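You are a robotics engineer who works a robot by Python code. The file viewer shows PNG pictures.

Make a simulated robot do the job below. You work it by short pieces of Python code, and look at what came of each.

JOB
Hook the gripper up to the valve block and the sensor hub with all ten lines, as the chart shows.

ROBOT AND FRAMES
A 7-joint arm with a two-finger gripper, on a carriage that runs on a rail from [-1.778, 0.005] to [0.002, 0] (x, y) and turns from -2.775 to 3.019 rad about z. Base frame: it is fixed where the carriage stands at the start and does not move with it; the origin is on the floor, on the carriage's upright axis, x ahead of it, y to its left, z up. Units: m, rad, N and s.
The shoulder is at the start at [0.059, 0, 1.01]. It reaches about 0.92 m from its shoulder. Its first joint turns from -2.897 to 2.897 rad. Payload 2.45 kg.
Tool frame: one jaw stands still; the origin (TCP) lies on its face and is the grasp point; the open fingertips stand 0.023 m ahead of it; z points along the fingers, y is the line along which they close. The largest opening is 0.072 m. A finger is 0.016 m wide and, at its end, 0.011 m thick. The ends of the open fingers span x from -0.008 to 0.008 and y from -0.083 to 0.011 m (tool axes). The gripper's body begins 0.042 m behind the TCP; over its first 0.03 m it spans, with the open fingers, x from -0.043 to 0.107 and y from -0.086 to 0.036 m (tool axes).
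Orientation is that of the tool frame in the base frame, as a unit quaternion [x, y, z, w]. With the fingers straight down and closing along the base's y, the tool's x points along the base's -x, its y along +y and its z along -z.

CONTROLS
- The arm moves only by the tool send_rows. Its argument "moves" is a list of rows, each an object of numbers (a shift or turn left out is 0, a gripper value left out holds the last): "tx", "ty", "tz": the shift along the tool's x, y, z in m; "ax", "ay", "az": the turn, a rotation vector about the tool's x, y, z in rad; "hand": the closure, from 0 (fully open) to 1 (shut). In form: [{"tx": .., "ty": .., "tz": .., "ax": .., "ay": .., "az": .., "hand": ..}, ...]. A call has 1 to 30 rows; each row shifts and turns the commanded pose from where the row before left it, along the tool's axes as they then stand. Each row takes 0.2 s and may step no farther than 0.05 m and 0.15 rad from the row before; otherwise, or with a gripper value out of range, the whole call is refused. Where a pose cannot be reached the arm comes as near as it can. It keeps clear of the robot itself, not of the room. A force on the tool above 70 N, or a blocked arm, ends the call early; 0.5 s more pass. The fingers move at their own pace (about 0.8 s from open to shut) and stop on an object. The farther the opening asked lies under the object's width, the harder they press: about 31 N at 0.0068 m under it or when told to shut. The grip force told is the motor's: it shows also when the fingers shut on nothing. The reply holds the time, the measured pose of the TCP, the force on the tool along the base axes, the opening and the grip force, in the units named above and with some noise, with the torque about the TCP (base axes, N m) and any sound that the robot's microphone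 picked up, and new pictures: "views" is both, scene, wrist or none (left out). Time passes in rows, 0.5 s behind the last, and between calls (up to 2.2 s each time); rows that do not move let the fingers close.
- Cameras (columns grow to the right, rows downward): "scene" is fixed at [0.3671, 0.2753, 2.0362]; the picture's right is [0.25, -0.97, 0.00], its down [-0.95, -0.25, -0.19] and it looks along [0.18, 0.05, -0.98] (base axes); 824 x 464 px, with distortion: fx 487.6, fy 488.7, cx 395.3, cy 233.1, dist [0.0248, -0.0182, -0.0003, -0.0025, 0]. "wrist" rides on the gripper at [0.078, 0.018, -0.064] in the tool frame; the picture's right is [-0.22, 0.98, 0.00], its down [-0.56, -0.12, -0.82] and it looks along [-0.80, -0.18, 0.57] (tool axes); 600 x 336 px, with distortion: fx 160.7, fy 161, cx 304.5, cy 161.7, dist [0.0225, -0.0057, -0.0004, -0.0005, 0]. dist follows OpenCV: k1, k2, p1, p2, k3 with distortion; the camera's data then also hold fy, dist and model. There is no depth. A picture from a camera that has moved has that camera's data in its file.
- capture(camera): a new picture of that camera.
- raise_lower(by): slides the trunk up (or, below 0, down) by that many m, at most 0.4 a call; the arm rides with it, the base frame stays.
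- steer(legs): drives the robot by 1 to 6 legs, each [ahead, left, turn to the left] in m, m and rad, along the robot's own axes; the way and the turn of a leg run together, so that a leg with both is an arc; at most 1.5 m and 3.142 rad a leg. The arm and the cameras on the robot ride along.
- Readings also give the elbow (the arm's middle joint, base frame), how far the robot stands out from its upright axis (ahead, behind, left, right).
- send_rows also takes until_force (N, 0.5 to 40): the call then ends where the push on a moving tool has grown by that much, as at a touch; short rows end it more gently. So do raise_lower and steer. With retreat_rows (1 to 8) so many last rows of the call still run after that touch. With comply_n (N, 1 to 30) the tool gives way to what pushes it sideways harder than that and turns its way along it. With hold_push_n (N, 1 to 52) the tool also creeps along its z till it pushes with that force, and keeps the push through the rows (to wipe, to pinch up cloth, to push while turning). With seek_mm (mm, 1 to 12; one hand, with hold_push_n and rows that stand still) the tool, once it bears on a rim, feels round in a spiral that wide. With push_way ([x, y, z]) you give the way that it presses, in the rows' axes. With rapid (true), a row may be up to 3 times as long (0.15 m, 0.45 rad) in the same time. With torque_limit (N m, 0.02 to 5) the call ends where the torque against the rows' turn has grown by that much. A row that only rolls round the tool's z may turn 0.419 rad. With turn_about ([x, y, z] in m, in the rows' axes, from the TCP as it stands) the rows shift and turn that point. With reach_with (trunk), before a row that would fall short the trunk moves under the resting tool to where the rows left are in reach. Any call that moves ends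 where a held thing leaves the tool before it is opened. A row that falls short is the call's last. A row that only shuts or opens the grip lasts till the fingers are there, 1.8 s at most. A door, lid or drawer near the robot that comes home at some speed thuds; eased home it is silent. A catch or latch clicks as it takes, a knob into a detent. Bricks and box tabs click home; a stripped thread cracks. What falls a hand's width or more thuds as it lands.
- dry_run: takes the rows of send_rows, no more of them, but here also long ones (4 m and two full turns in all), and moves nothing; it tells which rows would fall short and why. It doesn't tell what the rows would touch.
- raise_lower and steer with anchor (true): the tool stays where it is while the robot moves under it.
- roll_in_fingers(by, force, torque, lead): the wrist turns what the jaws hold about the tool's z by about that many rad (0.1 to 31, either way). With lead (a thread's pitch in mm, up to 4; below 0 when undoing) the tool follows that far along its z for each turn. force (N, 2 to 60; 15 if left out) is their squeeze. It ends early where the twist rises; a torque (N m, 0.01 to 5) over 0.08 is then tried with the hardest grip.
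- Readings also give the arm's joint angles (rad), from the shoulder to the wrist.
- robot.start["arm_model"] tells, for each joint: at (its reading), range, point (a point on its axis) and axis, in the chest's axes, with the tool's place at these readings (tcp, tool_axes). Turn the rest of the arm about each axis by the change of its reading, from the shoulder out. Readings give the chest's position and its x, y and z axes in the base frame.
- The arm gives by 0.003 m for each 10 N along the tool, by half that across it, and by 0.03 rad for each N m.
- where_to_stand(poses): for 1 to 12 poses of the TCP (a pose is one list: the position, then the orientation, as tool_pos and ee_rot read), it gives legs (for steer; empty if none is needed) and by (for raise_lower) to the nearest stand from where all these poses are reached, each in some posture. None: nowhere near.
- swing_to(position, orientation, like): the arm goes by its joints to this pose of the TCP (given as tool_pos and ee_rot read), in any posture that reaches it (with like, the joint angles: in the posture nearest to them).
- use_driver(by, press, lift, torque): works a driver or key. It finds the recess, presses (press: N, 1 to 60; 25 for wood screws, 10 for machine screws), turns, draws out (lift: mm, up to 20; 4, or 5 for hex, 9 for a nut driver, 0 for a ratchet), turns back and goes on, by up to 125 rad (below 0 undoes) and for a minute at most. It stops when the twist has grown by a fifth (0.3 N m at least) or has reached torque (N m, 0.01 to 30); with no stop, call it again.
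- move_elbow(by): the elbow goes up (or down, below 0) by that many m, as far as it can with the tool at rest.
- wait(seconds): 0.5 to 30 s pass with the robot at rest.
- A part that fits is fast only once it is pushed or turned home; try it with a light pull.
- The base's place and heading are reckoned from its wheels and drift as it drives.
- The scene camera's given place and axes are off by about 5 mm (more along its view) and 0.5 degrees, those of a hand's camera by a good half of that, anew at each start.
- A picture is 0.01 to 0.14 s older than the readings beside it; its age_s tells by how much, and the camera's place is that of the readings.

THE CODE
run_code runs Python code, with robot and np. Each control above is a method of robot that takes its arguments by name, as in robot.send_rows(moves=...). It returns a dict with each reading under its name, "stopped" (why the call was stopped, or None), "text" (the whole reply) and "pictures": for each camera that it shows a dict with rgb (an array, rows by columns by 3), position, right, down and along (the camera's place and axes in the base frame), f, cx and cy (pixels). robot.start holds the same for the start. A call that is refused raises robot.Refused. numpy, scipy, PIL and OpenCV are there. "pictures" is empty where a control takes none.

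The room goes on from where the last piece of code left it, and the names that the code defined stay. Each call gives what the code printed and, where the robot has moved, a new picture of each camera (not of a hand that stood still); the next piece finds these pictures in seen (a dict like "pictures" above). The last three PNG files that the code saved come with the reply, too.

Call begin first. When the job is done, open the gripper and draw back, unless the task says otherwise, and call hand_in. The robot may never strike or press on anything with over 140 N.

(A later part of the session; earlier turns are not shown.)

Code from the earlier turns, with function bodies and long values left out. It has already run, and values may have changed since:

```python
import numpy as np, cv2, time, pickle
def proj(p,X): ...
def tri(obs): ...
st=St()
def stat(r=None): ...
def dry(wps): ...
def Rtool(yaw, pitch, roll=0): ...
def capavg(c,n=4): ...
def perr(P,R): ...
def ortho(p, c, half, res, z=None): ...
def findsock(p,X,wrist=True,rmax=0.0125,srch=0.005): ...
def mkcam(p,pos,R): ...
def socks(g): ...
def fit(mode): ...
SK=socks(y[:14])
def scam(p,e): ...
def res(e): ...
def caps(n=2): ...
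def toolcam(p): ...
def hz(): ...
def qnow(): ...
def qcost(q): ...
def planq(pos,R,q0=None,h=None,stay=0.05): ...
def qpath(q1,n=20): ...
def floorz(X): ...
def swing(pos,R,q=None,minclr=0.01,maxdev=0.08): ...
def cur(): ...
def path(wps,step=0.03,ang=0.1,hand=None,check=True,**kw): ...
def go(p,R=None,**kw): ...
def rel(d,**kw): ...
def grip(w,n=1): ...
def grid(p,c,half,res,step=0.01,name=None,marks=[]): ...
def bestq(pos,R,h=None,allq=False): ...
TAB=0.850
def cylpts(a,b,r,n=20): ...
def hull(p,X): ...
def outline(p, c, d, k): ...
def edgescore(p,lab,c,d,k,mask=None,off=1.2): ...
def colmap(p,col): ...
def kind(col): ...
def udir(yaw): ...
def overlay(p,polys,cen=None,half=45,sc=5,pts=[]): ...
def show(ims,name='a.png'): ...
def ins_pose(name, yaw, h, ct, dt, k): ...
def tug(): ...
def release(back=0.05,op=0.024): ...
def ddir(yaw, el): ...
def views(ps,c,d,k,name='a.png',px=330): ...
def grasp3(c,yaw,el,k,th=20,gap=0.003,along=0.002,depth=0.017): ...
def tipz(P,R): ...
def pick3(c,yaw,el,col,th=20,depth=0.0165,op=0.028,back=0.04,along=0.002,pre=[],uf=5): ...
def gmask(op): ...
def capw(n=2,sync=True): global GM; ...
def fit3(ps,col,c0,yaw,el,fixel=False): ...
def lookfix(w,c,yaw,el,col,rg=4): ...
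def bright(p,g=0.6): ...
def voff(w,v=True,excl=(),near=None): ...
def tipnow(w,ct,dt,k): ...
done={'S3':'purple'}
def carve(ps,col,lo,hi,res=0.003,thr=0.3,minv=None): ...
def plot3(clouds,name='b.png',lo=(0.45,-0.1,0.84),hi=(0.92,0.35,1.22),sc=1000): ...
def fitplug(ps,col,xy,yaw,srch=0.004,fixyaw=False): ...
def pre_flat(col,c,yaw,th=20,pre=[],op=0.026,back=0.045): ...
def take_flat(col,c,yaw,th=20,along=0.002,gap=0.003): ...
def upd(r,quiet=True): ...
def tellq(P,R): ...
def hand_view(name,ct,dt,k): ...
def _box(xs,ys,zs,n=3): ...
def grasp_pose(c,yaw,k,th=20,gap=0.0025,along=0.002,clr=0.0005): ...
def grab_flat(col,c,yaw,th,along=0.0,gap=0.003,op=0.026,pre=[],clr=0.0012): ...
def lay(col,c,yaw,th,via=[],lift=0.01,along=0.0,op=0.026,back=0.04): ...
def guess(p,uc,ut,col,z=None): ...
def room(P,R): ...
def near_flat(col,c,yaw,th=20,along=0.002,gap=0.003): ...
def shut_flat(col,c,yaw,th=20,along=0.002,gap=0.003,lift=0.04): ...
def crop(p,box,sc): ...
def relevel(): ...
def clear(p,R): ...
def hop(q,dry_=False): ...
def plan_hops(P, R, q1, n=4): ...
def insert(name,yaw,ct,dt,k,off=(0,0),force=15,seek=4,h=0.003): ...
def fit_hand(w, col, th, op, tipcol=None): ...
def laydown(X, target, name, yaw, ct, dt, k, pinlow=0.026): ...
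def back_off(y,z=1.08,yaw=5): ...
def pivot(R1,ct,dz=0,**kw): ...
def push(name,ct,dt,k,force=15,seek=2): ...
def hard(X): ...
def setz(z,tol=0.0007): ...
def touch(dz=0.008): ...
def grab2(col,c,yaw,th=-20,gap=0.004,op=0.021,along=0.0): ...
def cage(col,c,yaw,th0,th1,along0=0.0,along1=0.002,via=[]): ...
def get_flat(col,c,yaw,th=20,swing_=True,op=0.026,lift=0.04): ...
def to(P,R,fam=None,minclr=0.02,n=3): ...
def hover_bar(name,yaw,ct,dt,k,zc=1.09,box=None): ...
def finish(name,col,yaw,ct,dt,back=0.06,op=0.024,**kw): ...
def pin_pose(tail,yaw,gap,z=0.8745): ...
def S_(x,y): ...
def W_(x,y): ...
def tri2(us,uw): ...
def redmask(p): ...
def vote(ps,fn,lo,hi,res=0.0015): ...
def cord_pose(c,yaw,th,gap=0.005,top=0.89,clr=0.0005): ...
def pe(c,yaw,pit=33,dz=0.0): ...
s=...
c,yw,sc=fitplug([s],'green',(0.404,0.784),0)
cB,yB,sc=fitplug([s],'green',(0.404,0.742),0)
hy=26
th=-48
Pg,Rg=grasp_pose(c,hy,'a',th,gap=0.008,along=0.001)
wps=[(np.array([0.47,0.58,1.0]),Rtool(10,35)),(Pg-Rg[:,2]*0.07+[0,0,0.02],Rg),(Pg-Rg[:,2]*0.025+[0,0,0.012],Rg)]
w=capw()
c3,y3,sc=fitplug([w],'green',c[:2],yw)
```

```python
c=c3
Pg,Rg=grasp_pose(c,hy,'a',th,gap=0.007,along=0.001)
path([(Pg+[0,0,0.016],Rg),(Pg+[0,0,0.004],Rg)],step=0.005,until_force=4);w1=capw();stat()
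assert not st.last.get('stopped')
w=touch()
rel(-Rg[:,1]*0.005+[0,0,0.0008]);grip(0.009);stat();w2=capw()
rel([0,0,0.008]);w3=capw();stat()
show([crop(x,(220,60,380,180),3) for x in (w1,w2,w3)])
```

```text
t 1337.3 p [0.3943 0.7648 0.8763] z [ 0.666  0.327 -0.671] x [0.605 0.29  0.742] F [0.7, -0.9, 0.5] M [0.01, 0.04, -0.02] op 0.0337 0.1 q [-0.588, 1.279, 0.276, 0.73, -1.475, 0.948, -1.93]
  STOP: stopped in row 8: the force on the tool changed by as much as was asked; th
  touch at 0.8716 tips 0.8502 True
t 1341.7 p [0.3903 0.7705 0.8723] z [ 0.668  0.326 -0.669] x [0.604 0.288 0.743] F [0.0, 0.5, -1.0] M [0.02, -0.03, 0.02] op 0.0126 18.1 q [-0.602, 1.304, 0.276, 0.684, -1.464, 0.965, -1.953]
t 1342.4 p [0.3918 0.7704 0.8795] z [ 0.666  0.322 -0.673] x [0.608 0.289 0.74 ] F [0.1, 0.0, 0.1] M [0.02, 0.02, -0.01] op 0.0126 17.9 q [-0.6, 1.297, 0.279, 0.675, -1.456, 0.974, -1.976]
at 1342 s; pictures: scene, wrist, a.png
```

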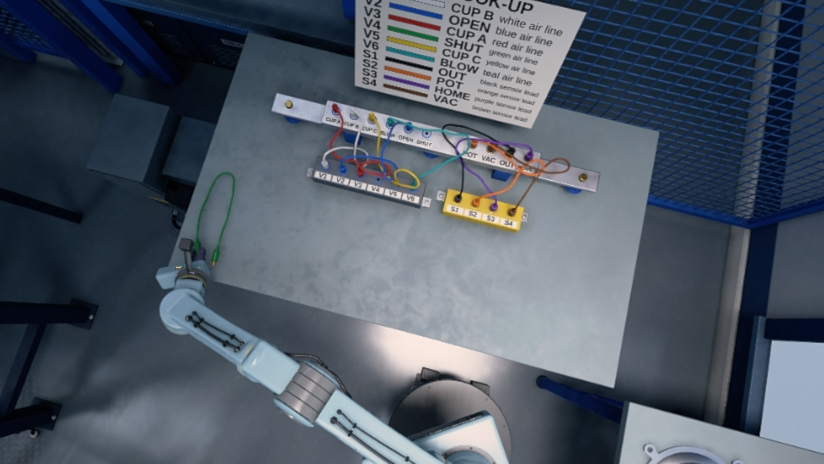

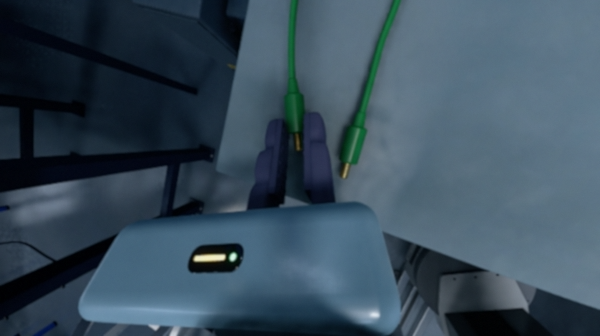

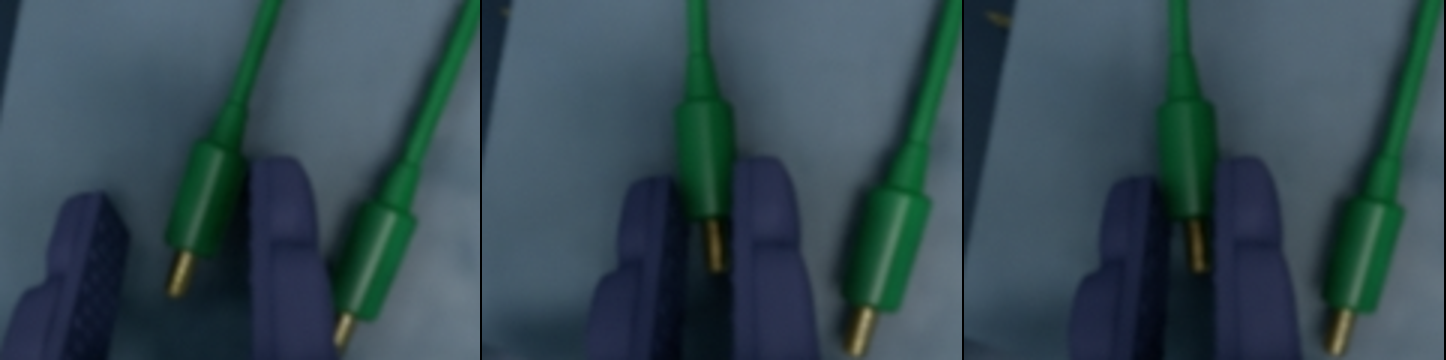

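```python
p,R=cur();z0=w2['tp'][2]
wps=[(np.array([0.395,0.70,z0+0.005]),Rtool(20,42)),(np.array([0.40,0.58,z0+0.005]),Rtool(14,42)),(np.array([0.40,0.46,z0+0.005]),Rtool(10,42))]
print(dry(wps))
path(wps,step=0.012,until_force=5);stat();w=capw();s=caps()
show([crop(w,(200,20,420,180),3),crop(s,(220,150,400,310),3)])
```

```text
every row is in reach
t 1355.3 p [0.4017 0.4598 0.8779] z [ 0.733  0.133 -0.668] x [0.656 0.122 0.745] F [0.6, 0.0, -0.5] M [-0.02, -0.01, 0.02] op 0.0126 17.6 q [-0.471, 0.744, 0.037, 2.014, -2.075, 0.787, -0.721]
at 1356 s; pictures: scene, wrist, a.png
```

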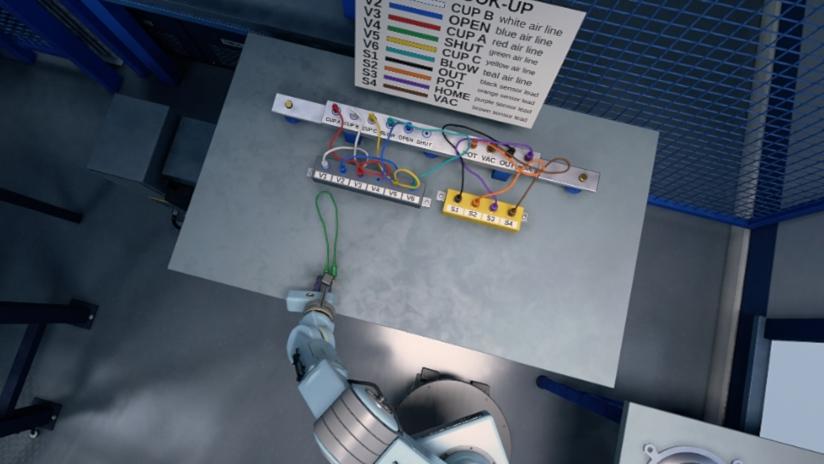

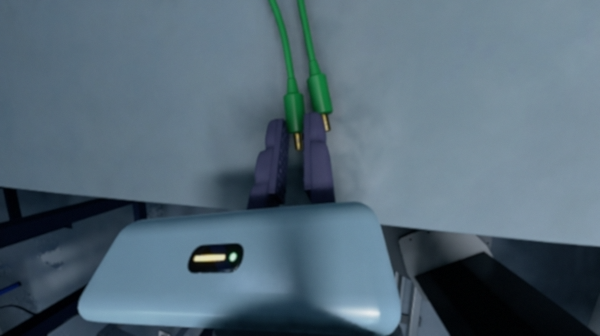

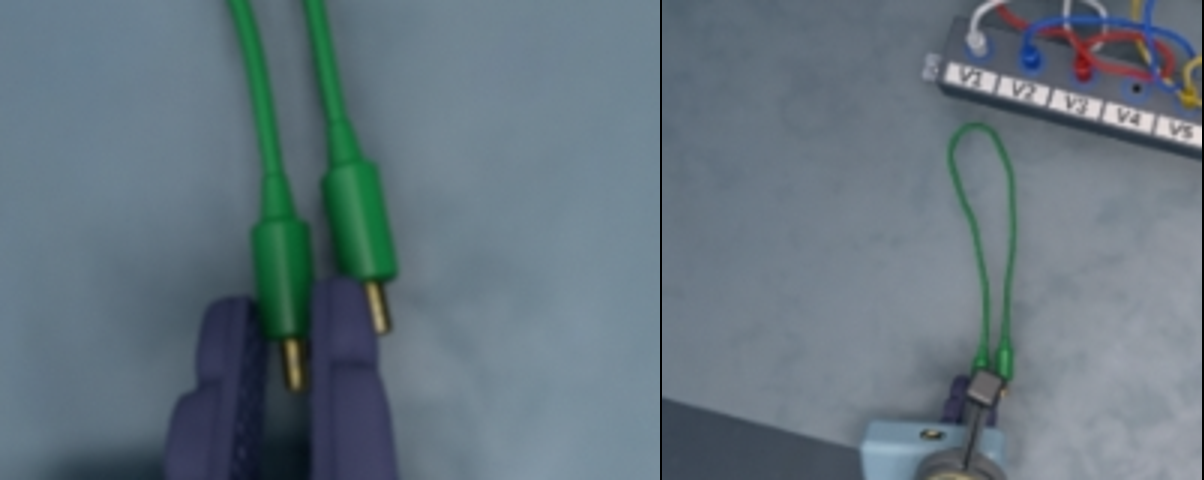

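```python
R=Rtool(16,42)
path([(np.array([0.395,0.515,z0+0.005]),R)],step=0.01,until_force=5);w1=capw()
go(np.array([0.395,0.515,z0+0.001]),R,step=0.002,until_force=3)
release(0.05,0.024);upd(robot.wait(seconds=2));stat();w=capw();s=caps()
show([crop(w1,(200,20,420,180),2.4),crop(w,(200,20,420,180),2.4),crop(s,(220,150,400,310),2.4)])
```

```text
t 1363.7 p [0.3611 0.5028 0.9062] z [ 0.712  0.212 -0.669] x [0.644 0.183 0.743] F [0.4, 0.4, -0.5] M [0.01, -0.03, 0.0] op 0.0237 0.1 q [-0.55, 0.693, 0.063, 1.981, -1.981, 0.77, -0.843]
at 1364 s; pictures: scene, wrist, a.png
```

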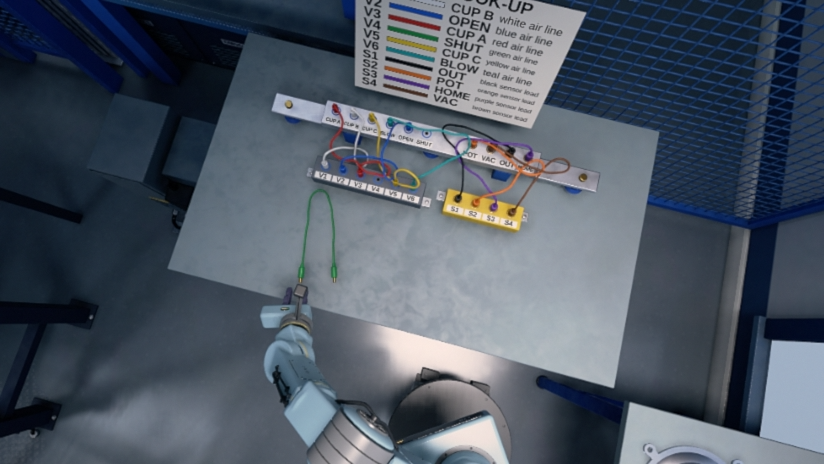

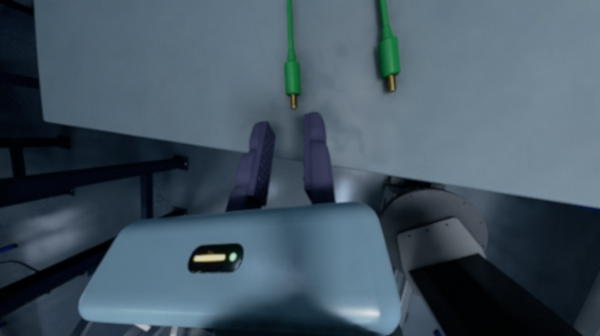

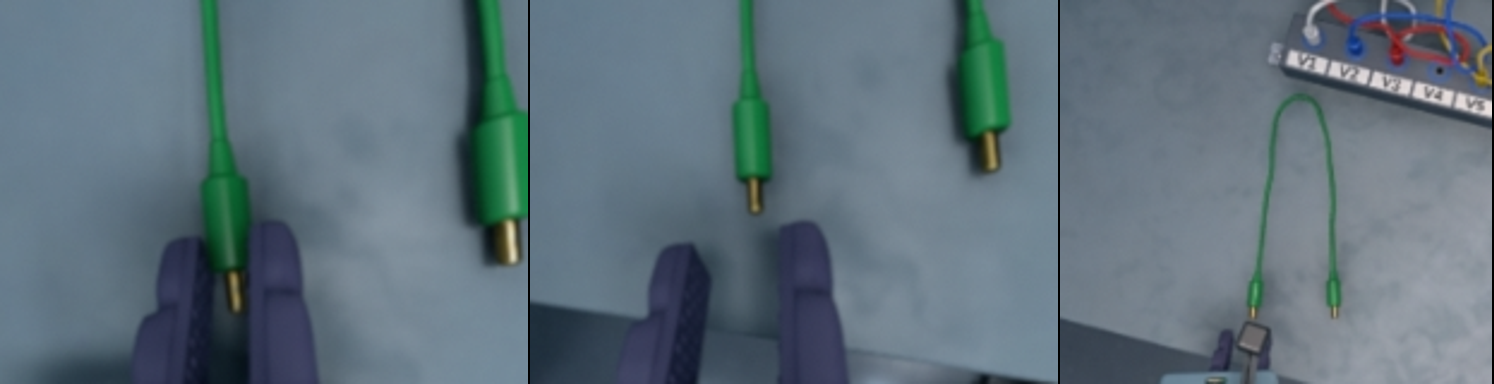

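```python
a,y_=guess(w,(292,77),(294,107),'green');print(a,y_)
c,yw,sc=fitplug([s,w],'green',a[:2],y_);print(c,yw,sc)
Pg,Rg=grasp_pose(c,yw,'a',20);print(room(Pg,Rg),[(round(c_,2),q.round(2)) for c_,q in bestq(Pg,Rg,allq=True)])
rel([0,0,0.06])
to(Pg+[0,0,0.09]-udir(yw)*0.02,Rtool(yw,100),'neg',n=6)
ct,dt=get_flat('green',c,yw,th=20,swing_=False,op=0.026)
stat()
```

```text
[0.4173 0.5301 0.8566] 11.0062358969621
[0.4162 0.5298 0.8566] 10.297579179119502 0.6002475209534168
{'cam': (0.042, [0.526, 0.537, 0.892]), 'body': (0.055, [0.451, 0.614, 0.905]), 'wrist': (0.08, [0.493, 0.535, 0.93])} [(0.01, array([-0.29,  1.04, -0.02,  1.09, -2.45, -1.55,  1.03])), (0.56, array([ 0.09,  1.2 ,  0.89,  1.09, -1.06,  1.65, -2.59]))]
  wrist fit [ 0.3 -0.6  0. ] -0.7 0.61
  near fit [-1.4 -0.5  0. ] 0.6 0.54
  STOP: stopped in row 4: the force on the tool changed by as much as was asked; th
  touch dz 0.2
  op 0.0125 0.0125 ct [-0.0019 -0.0063  0.0196]
t 1379.8 p [0.4248 0.5247 0.9153] z [-0.338 -0.062 -0.939] x [ 0.922  0.177 -0.344] F [-0.4, -0.9, 0.1] M [-0.04, 0.03, 0.01] op 0.0125 30.6 q [-0.363, 1.002, -0.18, 1.052, -2.272, -1.677, 1.021]
at 1380 s; pictures: scene, wrist, a.png
```

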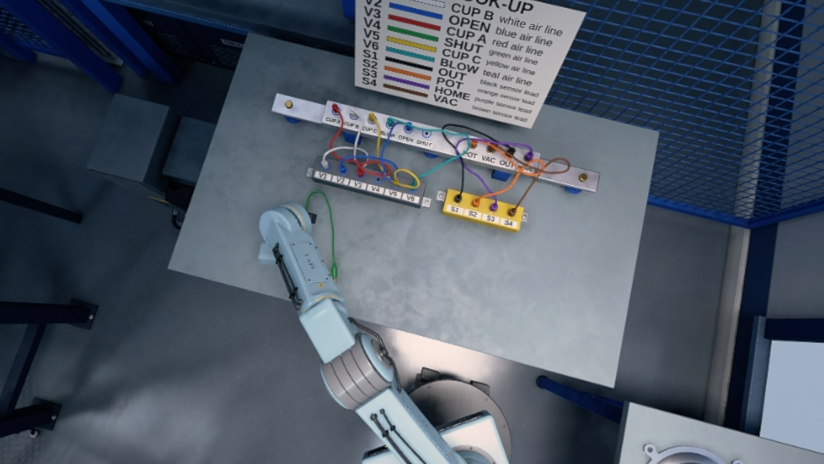

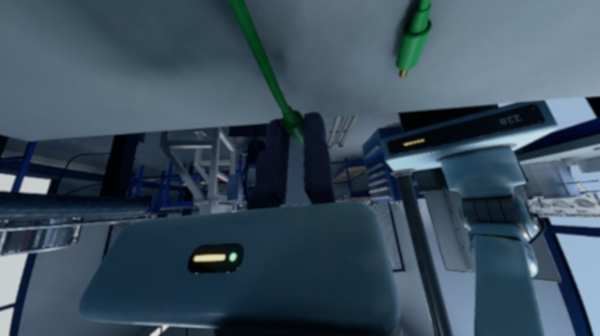

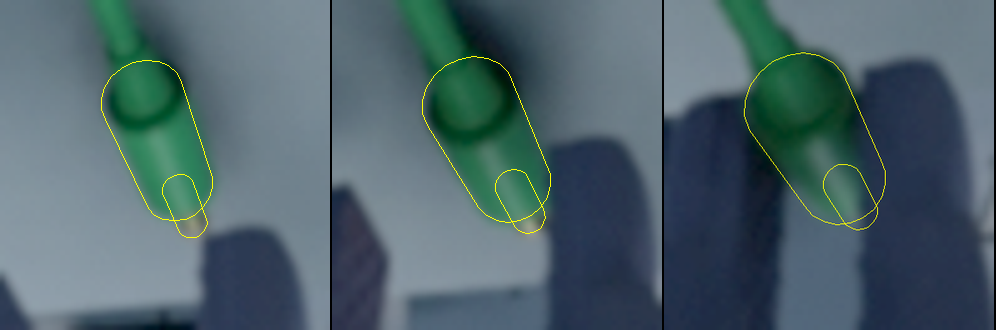

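```python
p,R=cur()
path([(p+[0.0,-0.01,0.05],R),((0.42,0.47,1.03),Rtool(8,98)),((0.43,0.44,1.09),Rtool(3,80))],step=0.015)
to((0.49,0.42,1.14),Rtool(-18,20),'pos',n=6)
upd(robot.wait(seconds=3))
stat();w=capw();s=caps()
show([crop(w,(230,0,500,220),2.8),crop(s,(290,130,490,300),3.4)])
```

```text
t 1397.6 p [0.489  0.4204 1.1419] z [ 0.893 -0.29  -0.344] x [ 0.327 -0.108  0.939] F [-0.3, 0.3, -0.3] M [0.0, 0.0, -0.02] op 0.0125 30.9 q [-0.443, 0.501, -0.016, 1.653, -1.785, 1.384, -1.457]
at 1398 s; pictures: scene, wrist, a.png
```

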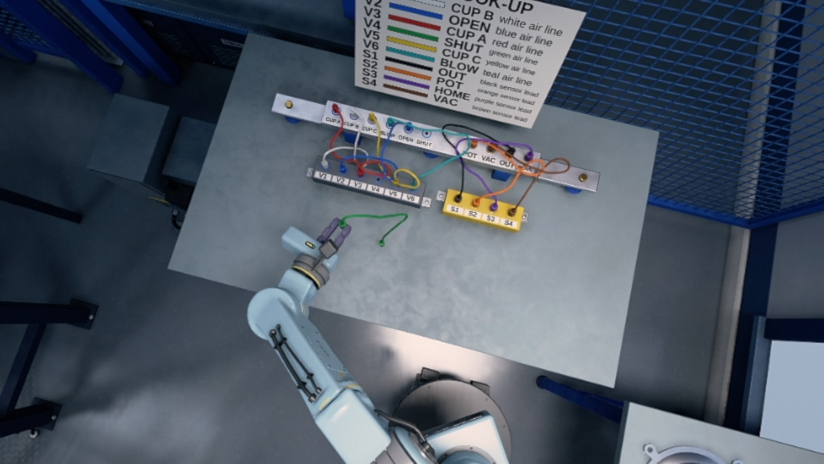

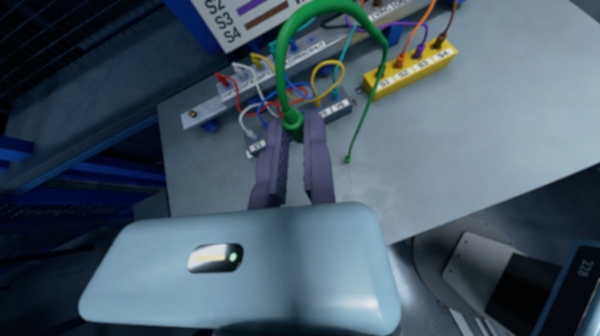

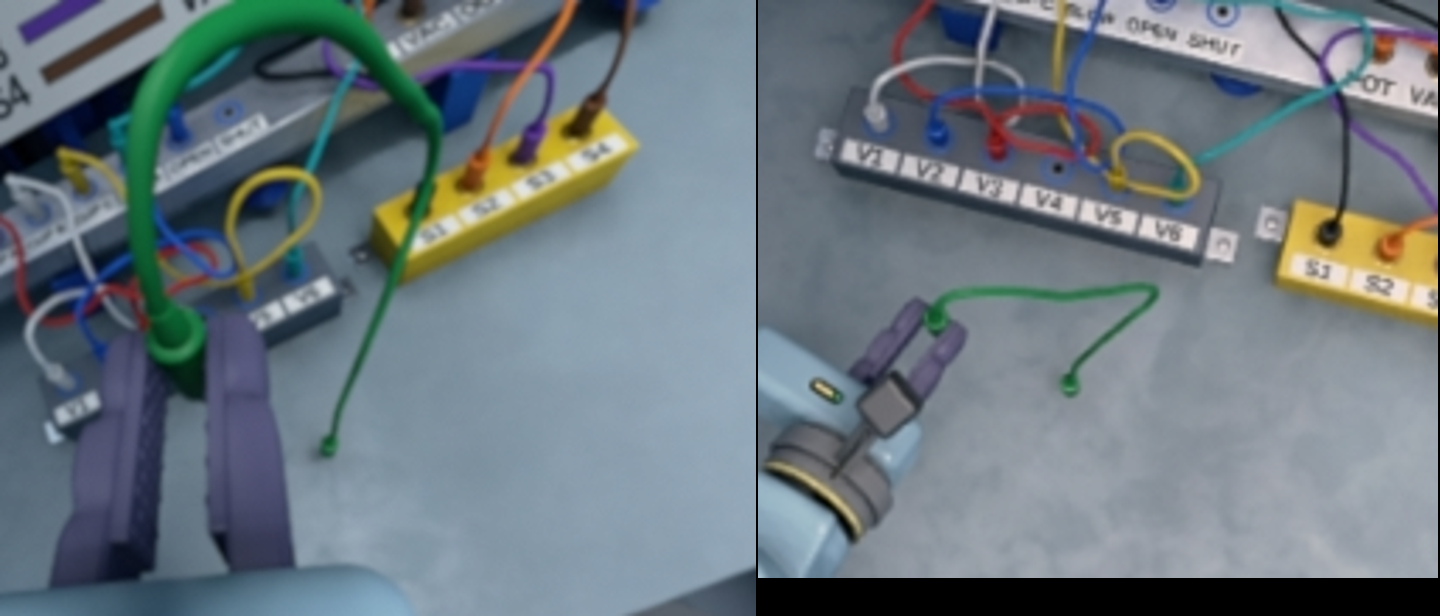

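```python
X,e=tri([(s,(290+(1070-758)/3.4,130+384/3.4)),(w,(230+329/2.8,446/2.8))]);print(X,e)
yaw=-20
Ph,Rh=ins_pose('V4',yaw,0.012,ct,dt,'a');print(Ph,room(*ins_pose('V4',yaw,-0.013,ct,dt,'a')))
p,R=cur();zt=p[2]-(X[2]-0.024-TAB);print(zt)
wps=[(np.array([0.41,0.50,1.155]),Rh)]
w2=[(np.array([0.41,0.50,zt]),Rh),(np.array([0.445,0.49,zt-0.035]),Rh)]
w3=[(np.array([0.48,0.45,1.02]),Rh),(np.array([0.53,0.42,0.96]),Rh),(np.array([0.58,0.41,0.945]),Rh)]
print(dry(wps+w2+w3+[(Ph,Rh),ins_pose('V4',yaw,-0.015,ct,dt,'a')]))
path(wps,step=0.006);upd(robot.wait(seconds=4))
path(w2,step=0.006,until_force=5);upd(robot.wait(seconds=2));stat();w=capw();s=caps()
show([crop(w,(230,10,530,220),2.8),crop(s,(270,140,470,310),3.4)])
```

```text
[0.5318 0.3583 0.8705] [array([0. , 0.1]), array([-0., -0.])]
[0.6596 0.4071 0.9347] {'cam': (0.12, [0.642, 0.41, 1.01]), 'body': (0.008, [0.643, 0.505, 0.898]), 'wrist': (0.043, [0.579, 0.436, 0.893])}
1.1450208891987956
every row is in reach
t 1410.8 p [0.446  0.4879 1.1093] z [ 0.883 -0.322 -0.342] x [ 0.322 -0.113  0.94 ] F [1.6, -0.3, 0.1] M [0.03, 0.01, 0.0] op 0.0125 31.1 q [-0.59, 0.641, -0.037, 1.504, -1.754, 1.552, -1.506]
at 1411 s; pictures: scene, wrist, a.png
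```

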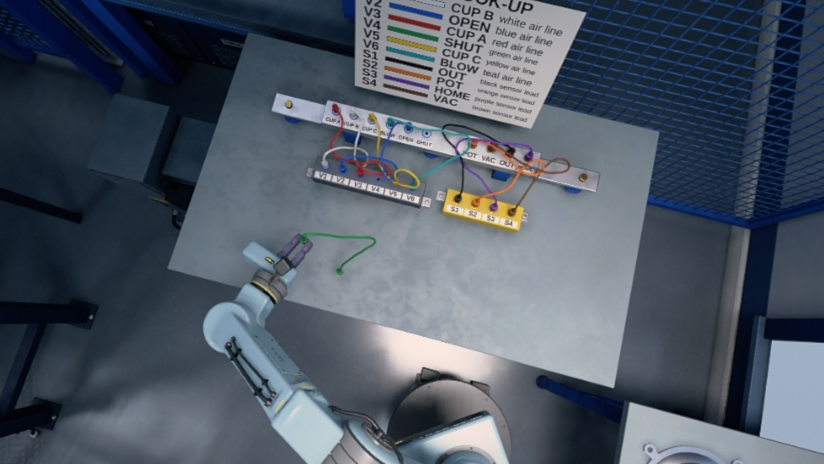

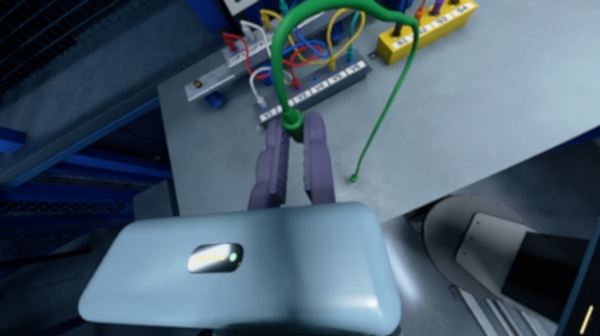

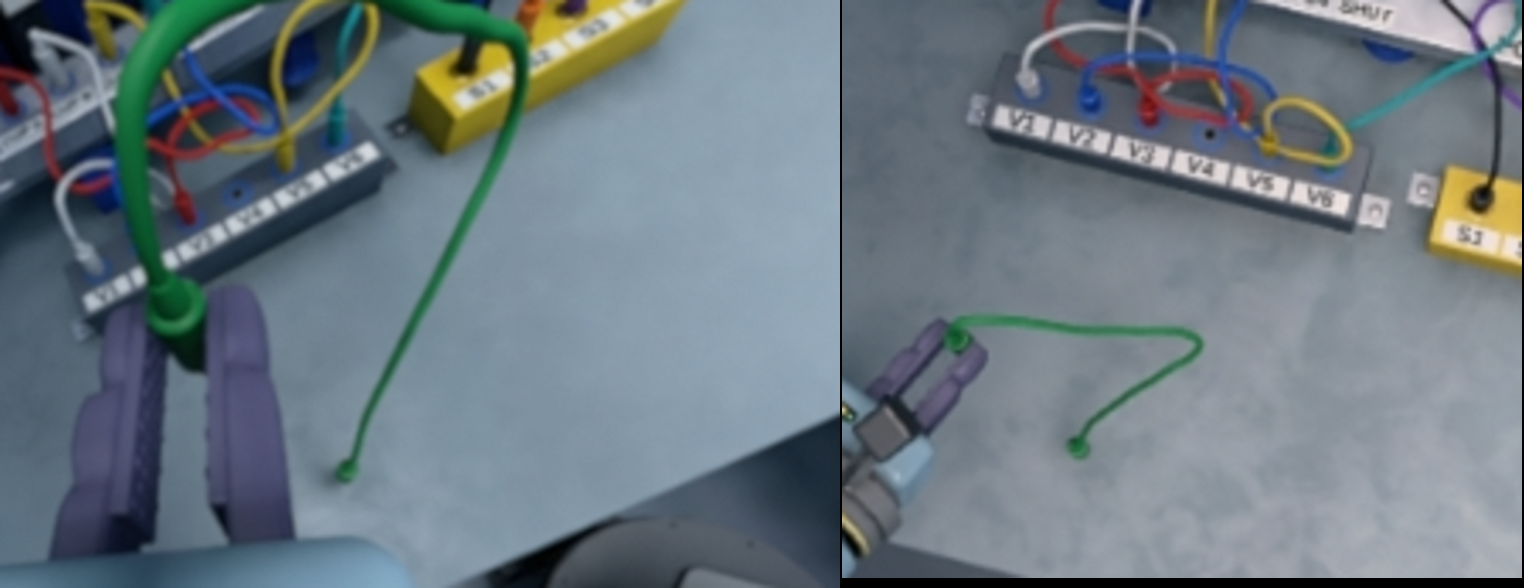

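```python
path([(np.array([0.50,0.46,1.05]),Rh),(np.array([0.53,0.43,0.99]),Rh)],step=0.008,until_force=5);upd(robot.wait(seconds=2));stat();w=capw();s=caps()
show([crop(w,(230,10,530,220),2.8),crop(s,(270,140,470,310),3.4)])
```

```text
t 1419.6 p [0.529  0.4302 0.9897] z [ 0.884 -0.322 -0.339] x [ 0.32  -0.113  0.941] F [-1.9, -0.3, -1.5] M [0.02, 0.0, 0.01] op 0.0125 30.7 q [-0.408, 0.787, -0.035, 1.637, -1.881, 1.323, -1.15]
at 1420 s; pictures: scene, wrist, a.png
```

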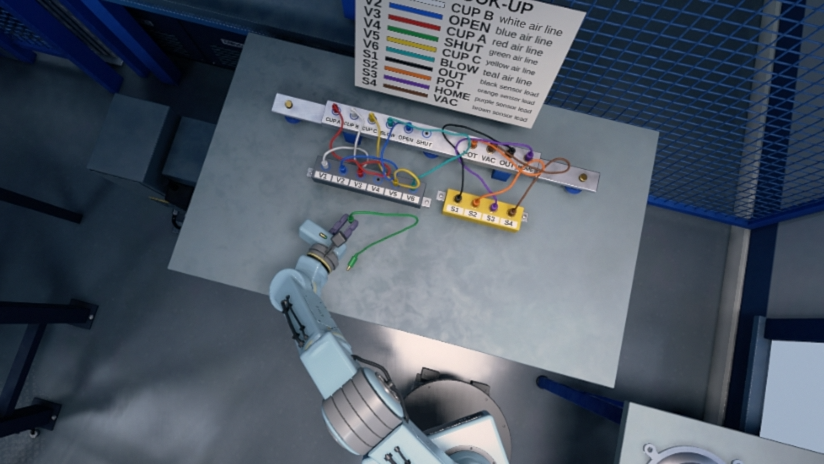

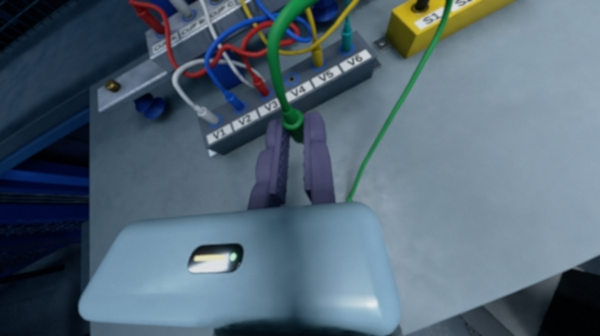

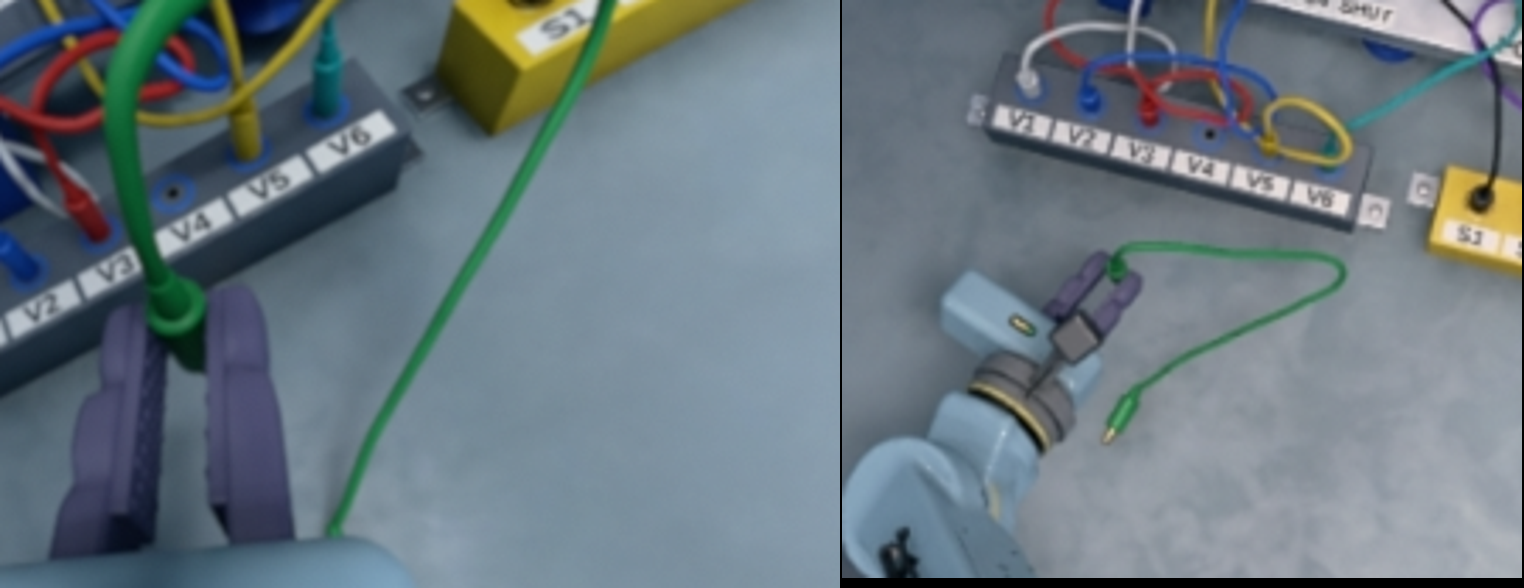

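```python
yaw=-16
Ph,Rh=ins_pose('V4',yaw,0.010,ct,dt,'a')
path([(np.array([0.58,0.415,0.945]),Rh),(Ph+[-0.03,0.004,0.002],Rh),(Ph,Rh)],step=0.008,until_force=5);upd(robot.wait(seconds=2));stat();w=capw();s=caps()
show([crop(w,(200,10,500,220),2.8),crop(s,(300,130,470,290),3.6)])
```

```text
t 1428.2 p [0.6598 0.4055 0.9348] z [ 0.904 -0.264 -0.337] x [ 0.322 -0.1    0.941] F [-0.1, 0.4, 0.2] M [-0.02, -0.02, 0.04] op 0.0125 31.4 q [-0.208, 0.99, -0.045, 1.384, -1.972, 1.091, -1.107]
at 1428 s; pictures: scene, wrist, a.png
```

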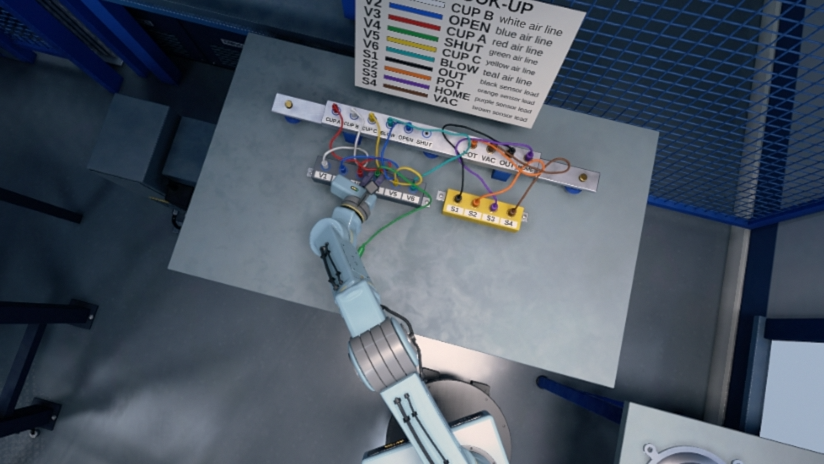

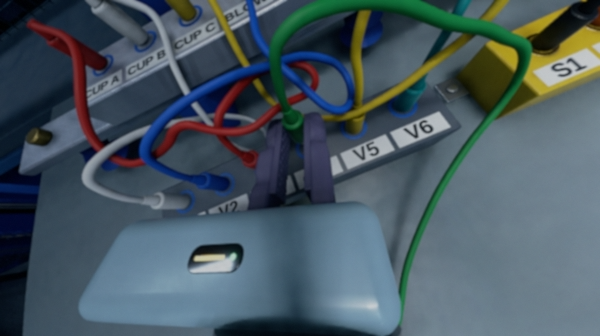

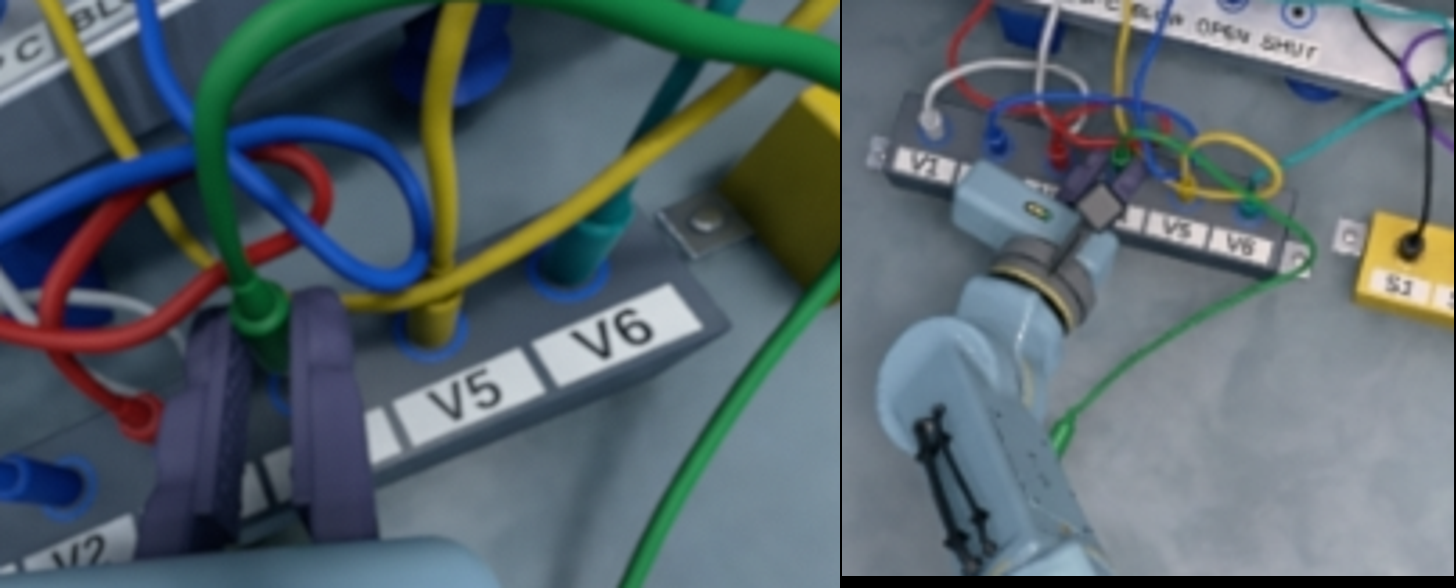

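```python
ok=finish('V4','green',yaw,ct,dt,back=0.05,op=0.019);w1=capw()
p,R=cur()
if ok: path([(p+[-0.02,0.005,0.05],R),((0.55,0.50,1.02),Rtool(-15,30))],step=0.015,until_force=5)
stat();w=capw();s=caps(3)
show([crop(w1,(200,30,420,180),3),grid(s,(0.58,0.38,0.857),0.14,0.0005,0.02)])
```

```text
seen: []
  err [ 0.2 -1.   0.8] F [-0.4, -0.8, -0.4]
  STOP: stopped in row 5: it sank and bears again, or is held from two sides; the c
  >> heard: snap
   ['mean force: [-0.34, -0.44, 7.41]', 'the tool went since the first touch: [-0.0042, 0.0017, -0.0128]']
  pin from [ 1.6 -1.4  2.5] to [ -1.    0.3 -12. ] lean 3.9
  STOP: stopped in row 5: the force on the tool changed by as much as was asked; th
  tug: rose 0.1 F [-0.1, -0.9, -1.3] held
  DONE V4 green
t 1443.0 p [0.6111 0.4171 0.9235] z [ 0.921 -0.271 -0.279] x [ 0.264 -0.091  0.96 ] F [0.4, -0.3, -0.8] M [0.01, 0.02, 0.0] op 0.0192 0.0 q [-0.328, 0.977, -0.11, 1.513, -2.025, 1.182, -0.974]
t 1449.6 p [0.5493 0.4997 1.0194] z [ 0.839 -0.224 -0.496] x [ 0.477 -0.133  0.868] F [-0.1, -1.3, -0.4] M [0.03, -0.03, 0.01] op 0.0192 0.1 q [-0.367, 0.827, 0.054, 1.332, -1.648, 1.244, -1.489]
at 1450 s; pictures: scene, wrist, a.png
```

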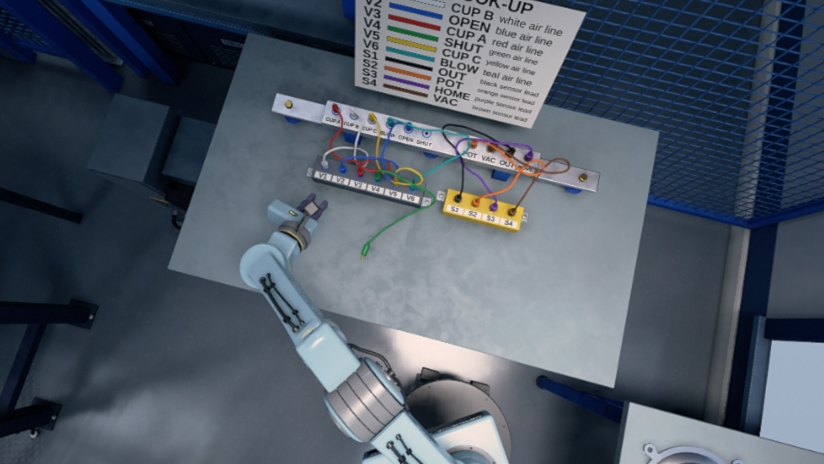

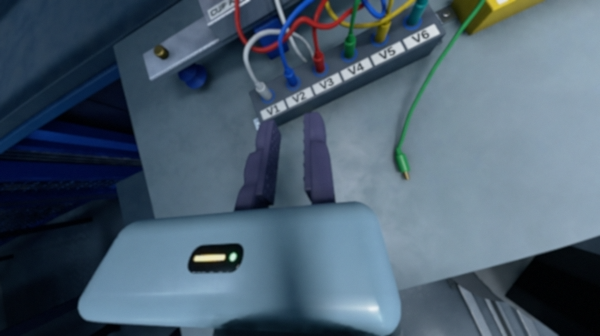

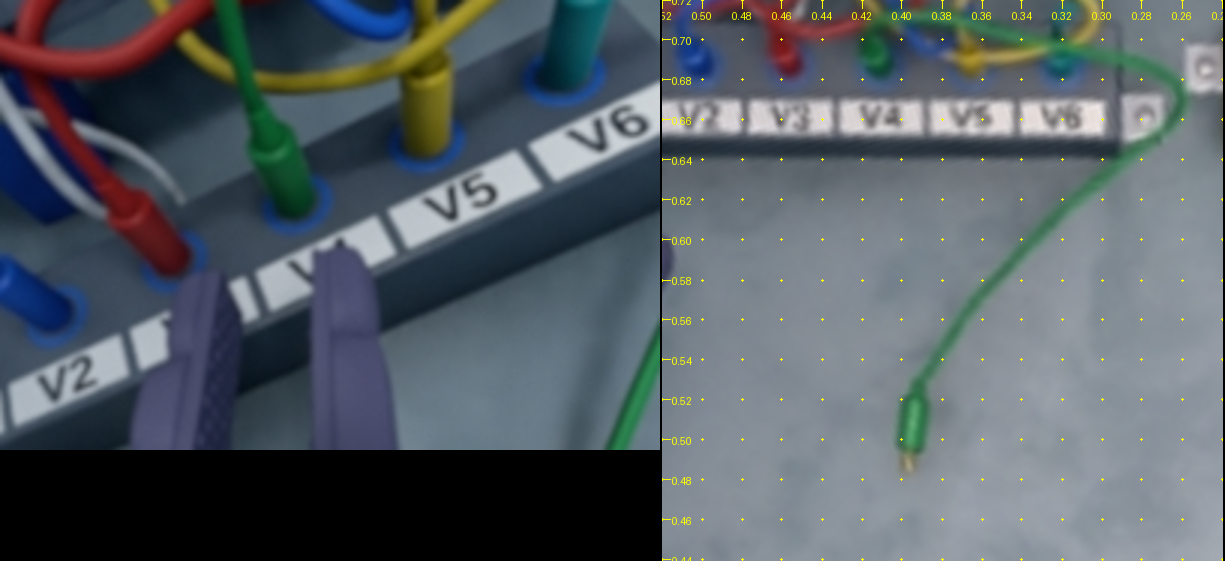

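```python
c,yw,sc=fitplug([s,w],'green',(0.508,0.395),-7);print(c,yw,sc)
Pg,Rg=grasp_pose(c,yw,'a',22);print(room(Pg,Rg),[(round(c_,2),q.round(2)) for c_,q in bestq(Pg,Rg,allq=True)])
go((0.50,0.45,1.03),Rtool(-8,40),step=0.02,hand=1-0.027/0.072)
to(Pg+[0,0,0.09]-udir(yw)*0.02,Rtool(yw,100),'neg',n=6)
ct,dt=get_flat('green',c,yw,th=22,swing_=False,op=0.027)
stat()
```

```text
[0.509  0.3943 0.8566] -7.554735040029568 0.5087446401827038
{'cam': (0.005, [0.645, 0.359, 0.895]), 'body': (0.053, [0.57, 0.464, 0.903]), 'wrist': (0.078, [0.586, 0.375, 0.928])} [(0.01, array([-0.01,  0.96, -0.02,  1.27, -2.45, -1.45,  0.98])), (0.44, array([ 0.37,  1.09,  0.75,  1.27, -0.82,  1.48, -2.55]))]
  wrist fit [-2.5  0.8  0. ] 0.0 0.63
  near fit [-3.9 -0.3  0. ] 0.8 0.52
  STOP: stopped in row 5: the force on the tool changed by as much as was asked; th
  touch dz 0.6
  op 0.0124 0.0124 ct [-0.0019 -0.0062  0.0199]
t 1466.0 p [0.515  0.3855 0.9137] z [-0.369  0.044 -0.928] x [ 0.92  -0.122 -0.372] F [-0.3, 0.1, 0.3] M [0.03, 0.0, 0.04] op 0.0124 31.3 q [-0.105, 0.916, -0.201, 1.244, -2.276, -1.585, 0.969]
at 1466 s; pictures: scene, wrist, a.png
```

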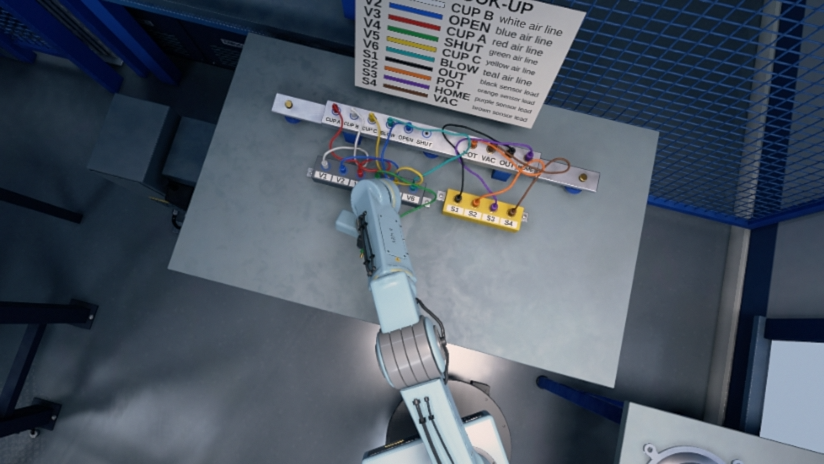

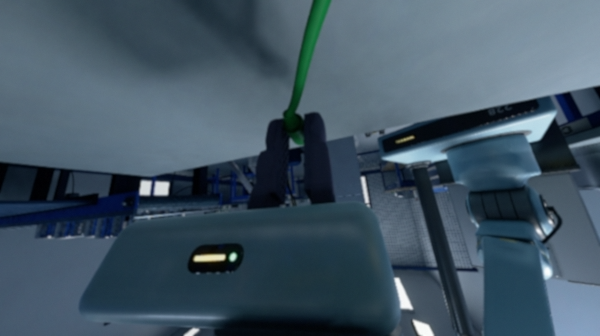

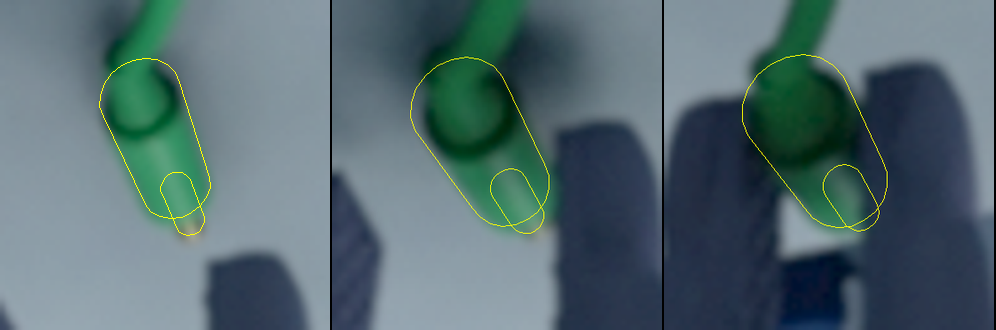

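```python
w=capw();cth,_=fit_hand(w,'green',22,st.last['opening']);print(cth,ct);ct=(ct+cth)/2
rel([-0.02,0,0.06])
to((0.58,0.35,1.07),Rtool(-8,22),'pos',n=6)
upd(robot.wait(seconds=2));stat();w=capw();s=caps(3)
for yaw in (-20,-12,-5,0,8,15):
    P,R=ins_pose('SHUT',yaw,-0.013,ct,dt,'a');print(yaw,P.round(3),room(P,R),bestq(P,R))
show([crop(w,(200,10,460,170),3),crop(s,(330,100,500,250),3.2)])
```

```text
in hand: along 6.5 0.47
[-0.006  -0.0062  0.0221] [-0.0019 -0.0062  0.0199]
t 1477.7 p [0.5802 0.3496 1.0705] z [ 0.92  -0.124 -0.372] x [ 0.368 -0.051  0.928] F [0.7, -0.3, 0.7] M [0.02, 0.03, 0.02] op 0.0124 30.6 q [-0.208, 0.538, -0.04, 1.813, -2.014, 0.944, -1.093]
-20 [0.779 0.319 0.973] {'cam': (0.124, [0.765, 0.32, 1.074]), 'body': (0.013, [0.762, 0.416, 0.963]), 'wrist': (0.016, [0.677, 0.356, 0.968])} (0.0056304317881831385, array([ 0.0363,  1.0477,  0.0102,  1.0802, -1.8151,  0.9458, -1.4066]))
-12 [0.779 0.316 0.973] {'cam': (0.122, [0.762, 0.306, 1.072]), 'body': (0.051, [0.764, 0.407, 1.001]), 'wrist': (0.014, [0.682, 0.323, 0.966])} (0.005132528578236744, array([ 0.0646,  0.9979,  0.0093,  1.1928, -1.9402,  0.7856, -1.254 ]))
-5 [0.78  0.314 0.973] {'cam': (0.12, [0.762, 0.291, 1.07]), 'body': (0.085, [0.703, 0.352, 0.975]), 'wrist': (0.012, [0.682, 0.322, 0.964])} (0.00737502016993764, array([ 0.0818,  0.9652, -0.0134,  1.2672, -2.0825,  0.6464, -1.0876]))
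0 [0.78  0.312 0.973] {'cam': (0.118, [0.764, 0.278, 1.068]), 'body': (0.085, [0.7, 0.398, 0.975]), 'wrist': (0.012, [0.683, 0.312, 0.964])} (0.008494884963518532, array([ 0.1034,  0.9473, -0.0154,  1.308 , -2.2296,  0.5655, -0.9492]))
8 [0.781 0.31  0.973] {'cam': (0.118, [0.77, 0.273, 1.068]), 'body': (0.085, [0.69, 0.384, 0.975]), 'wrist': (0.014, [0.683, 0.31, 0.966])} (0.2069530966754993, array([ 0.2389,  0.933 ,  0.157 ,  1.353 , -2.5127,  0.5364, -0.8578]))
15 [0.782 0.308 0.973] {'cam': (0.115, [0.766, 0.269, 1.065]), 'body': (0.023, [0.683, 0.37, 0.975]), 'wrist': (0.02, [0.684, 0.309, 0.972])} (0.2587130668193726, array([-0.0715,  0.9692, -0.4685,  1.3726, -0.0597, -0.3772, -2.5076]))
at 1478 s; pictures: scene, wrist, a.png
```

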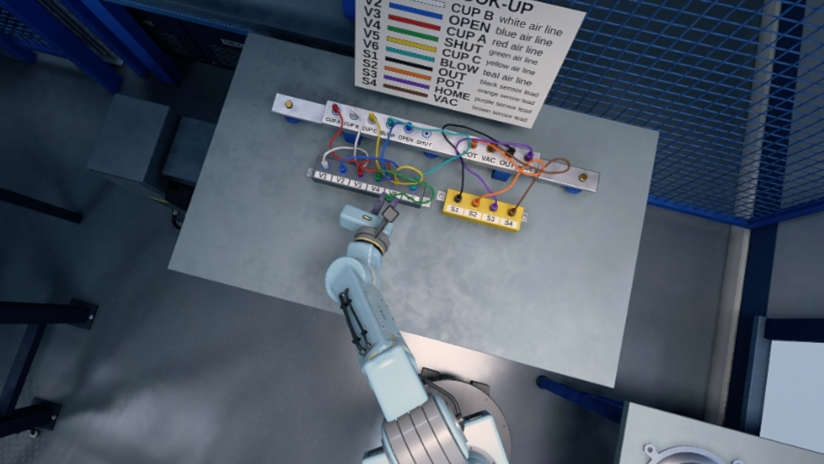

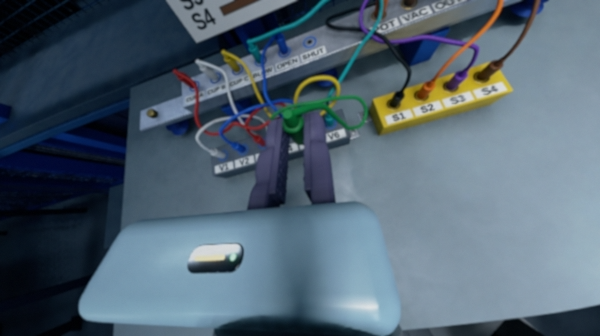

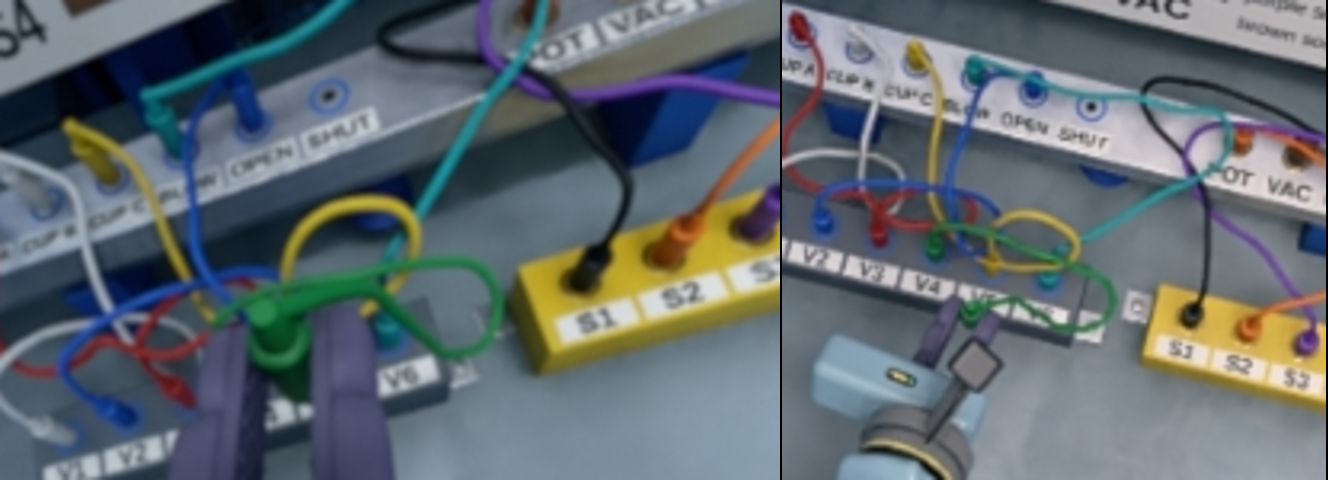

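```python
yaw=-12
Ph,Rh=ins_pose('SHUT',yaw,0.010,ct,dt,'a')
wps=[(np.array([0.66,0.33,1.11]),Rh),(Ph+[-0.04,-0.006,0.08],Rh),(Ph+[-0.035,-0.006,0.004],Rh),(Ph+[-0.015,-0.003,0],Rh),(Ph,Rh)]
print(dry(wps+[ins_pose('SHUT',yaw,-0.015,ct,dt,'a')]))
path(wps[:3],step=0.015,until_force=5);stat();w1=capw()
if not st.last.get('stopped'): path(wps[3:],step=0.006,until_force=4)
upd(robot.wait(seconds=1));stat();w=capw();s=caps();u=proj(s,SK['SHUT']).astype(int)
show([crop(w1,(170,50,430,210),2.0),crop(w,(220,80,380,220),3.5),crop(s,(u[0]-70,u[1]-35,u[0]+70,u[1]+95),3)])
```

```text
every row is in reach
t 1488.4 p [0.7445 0.3089 1.0003] z [ 0.907 -0.195 -0.374] x [ 0.366 -0.079  0.927] F [0.4, 0.5, 0.3] M [0.0, 0.02, 0.01] op 0.0124 30.6 q [-0.002, 0.881, -0.08, 1.36, -1.934, 0.756, -1.161]
t 1491.2 p [0.7774 0.3164 0.9956] z [ 0.906 -0.192 -0.377] x [ 0.369 -0.079  0.926] F [0.2, 1.2, -0.2] M [-0.01, 0.04, -0.04] op 0.0124 31.5 q [0.03, 0.965, -0.063, 1.189, -1.833, 0.737, -1.297]
at 1491 s; pictures: scene, wrist, a.png
```

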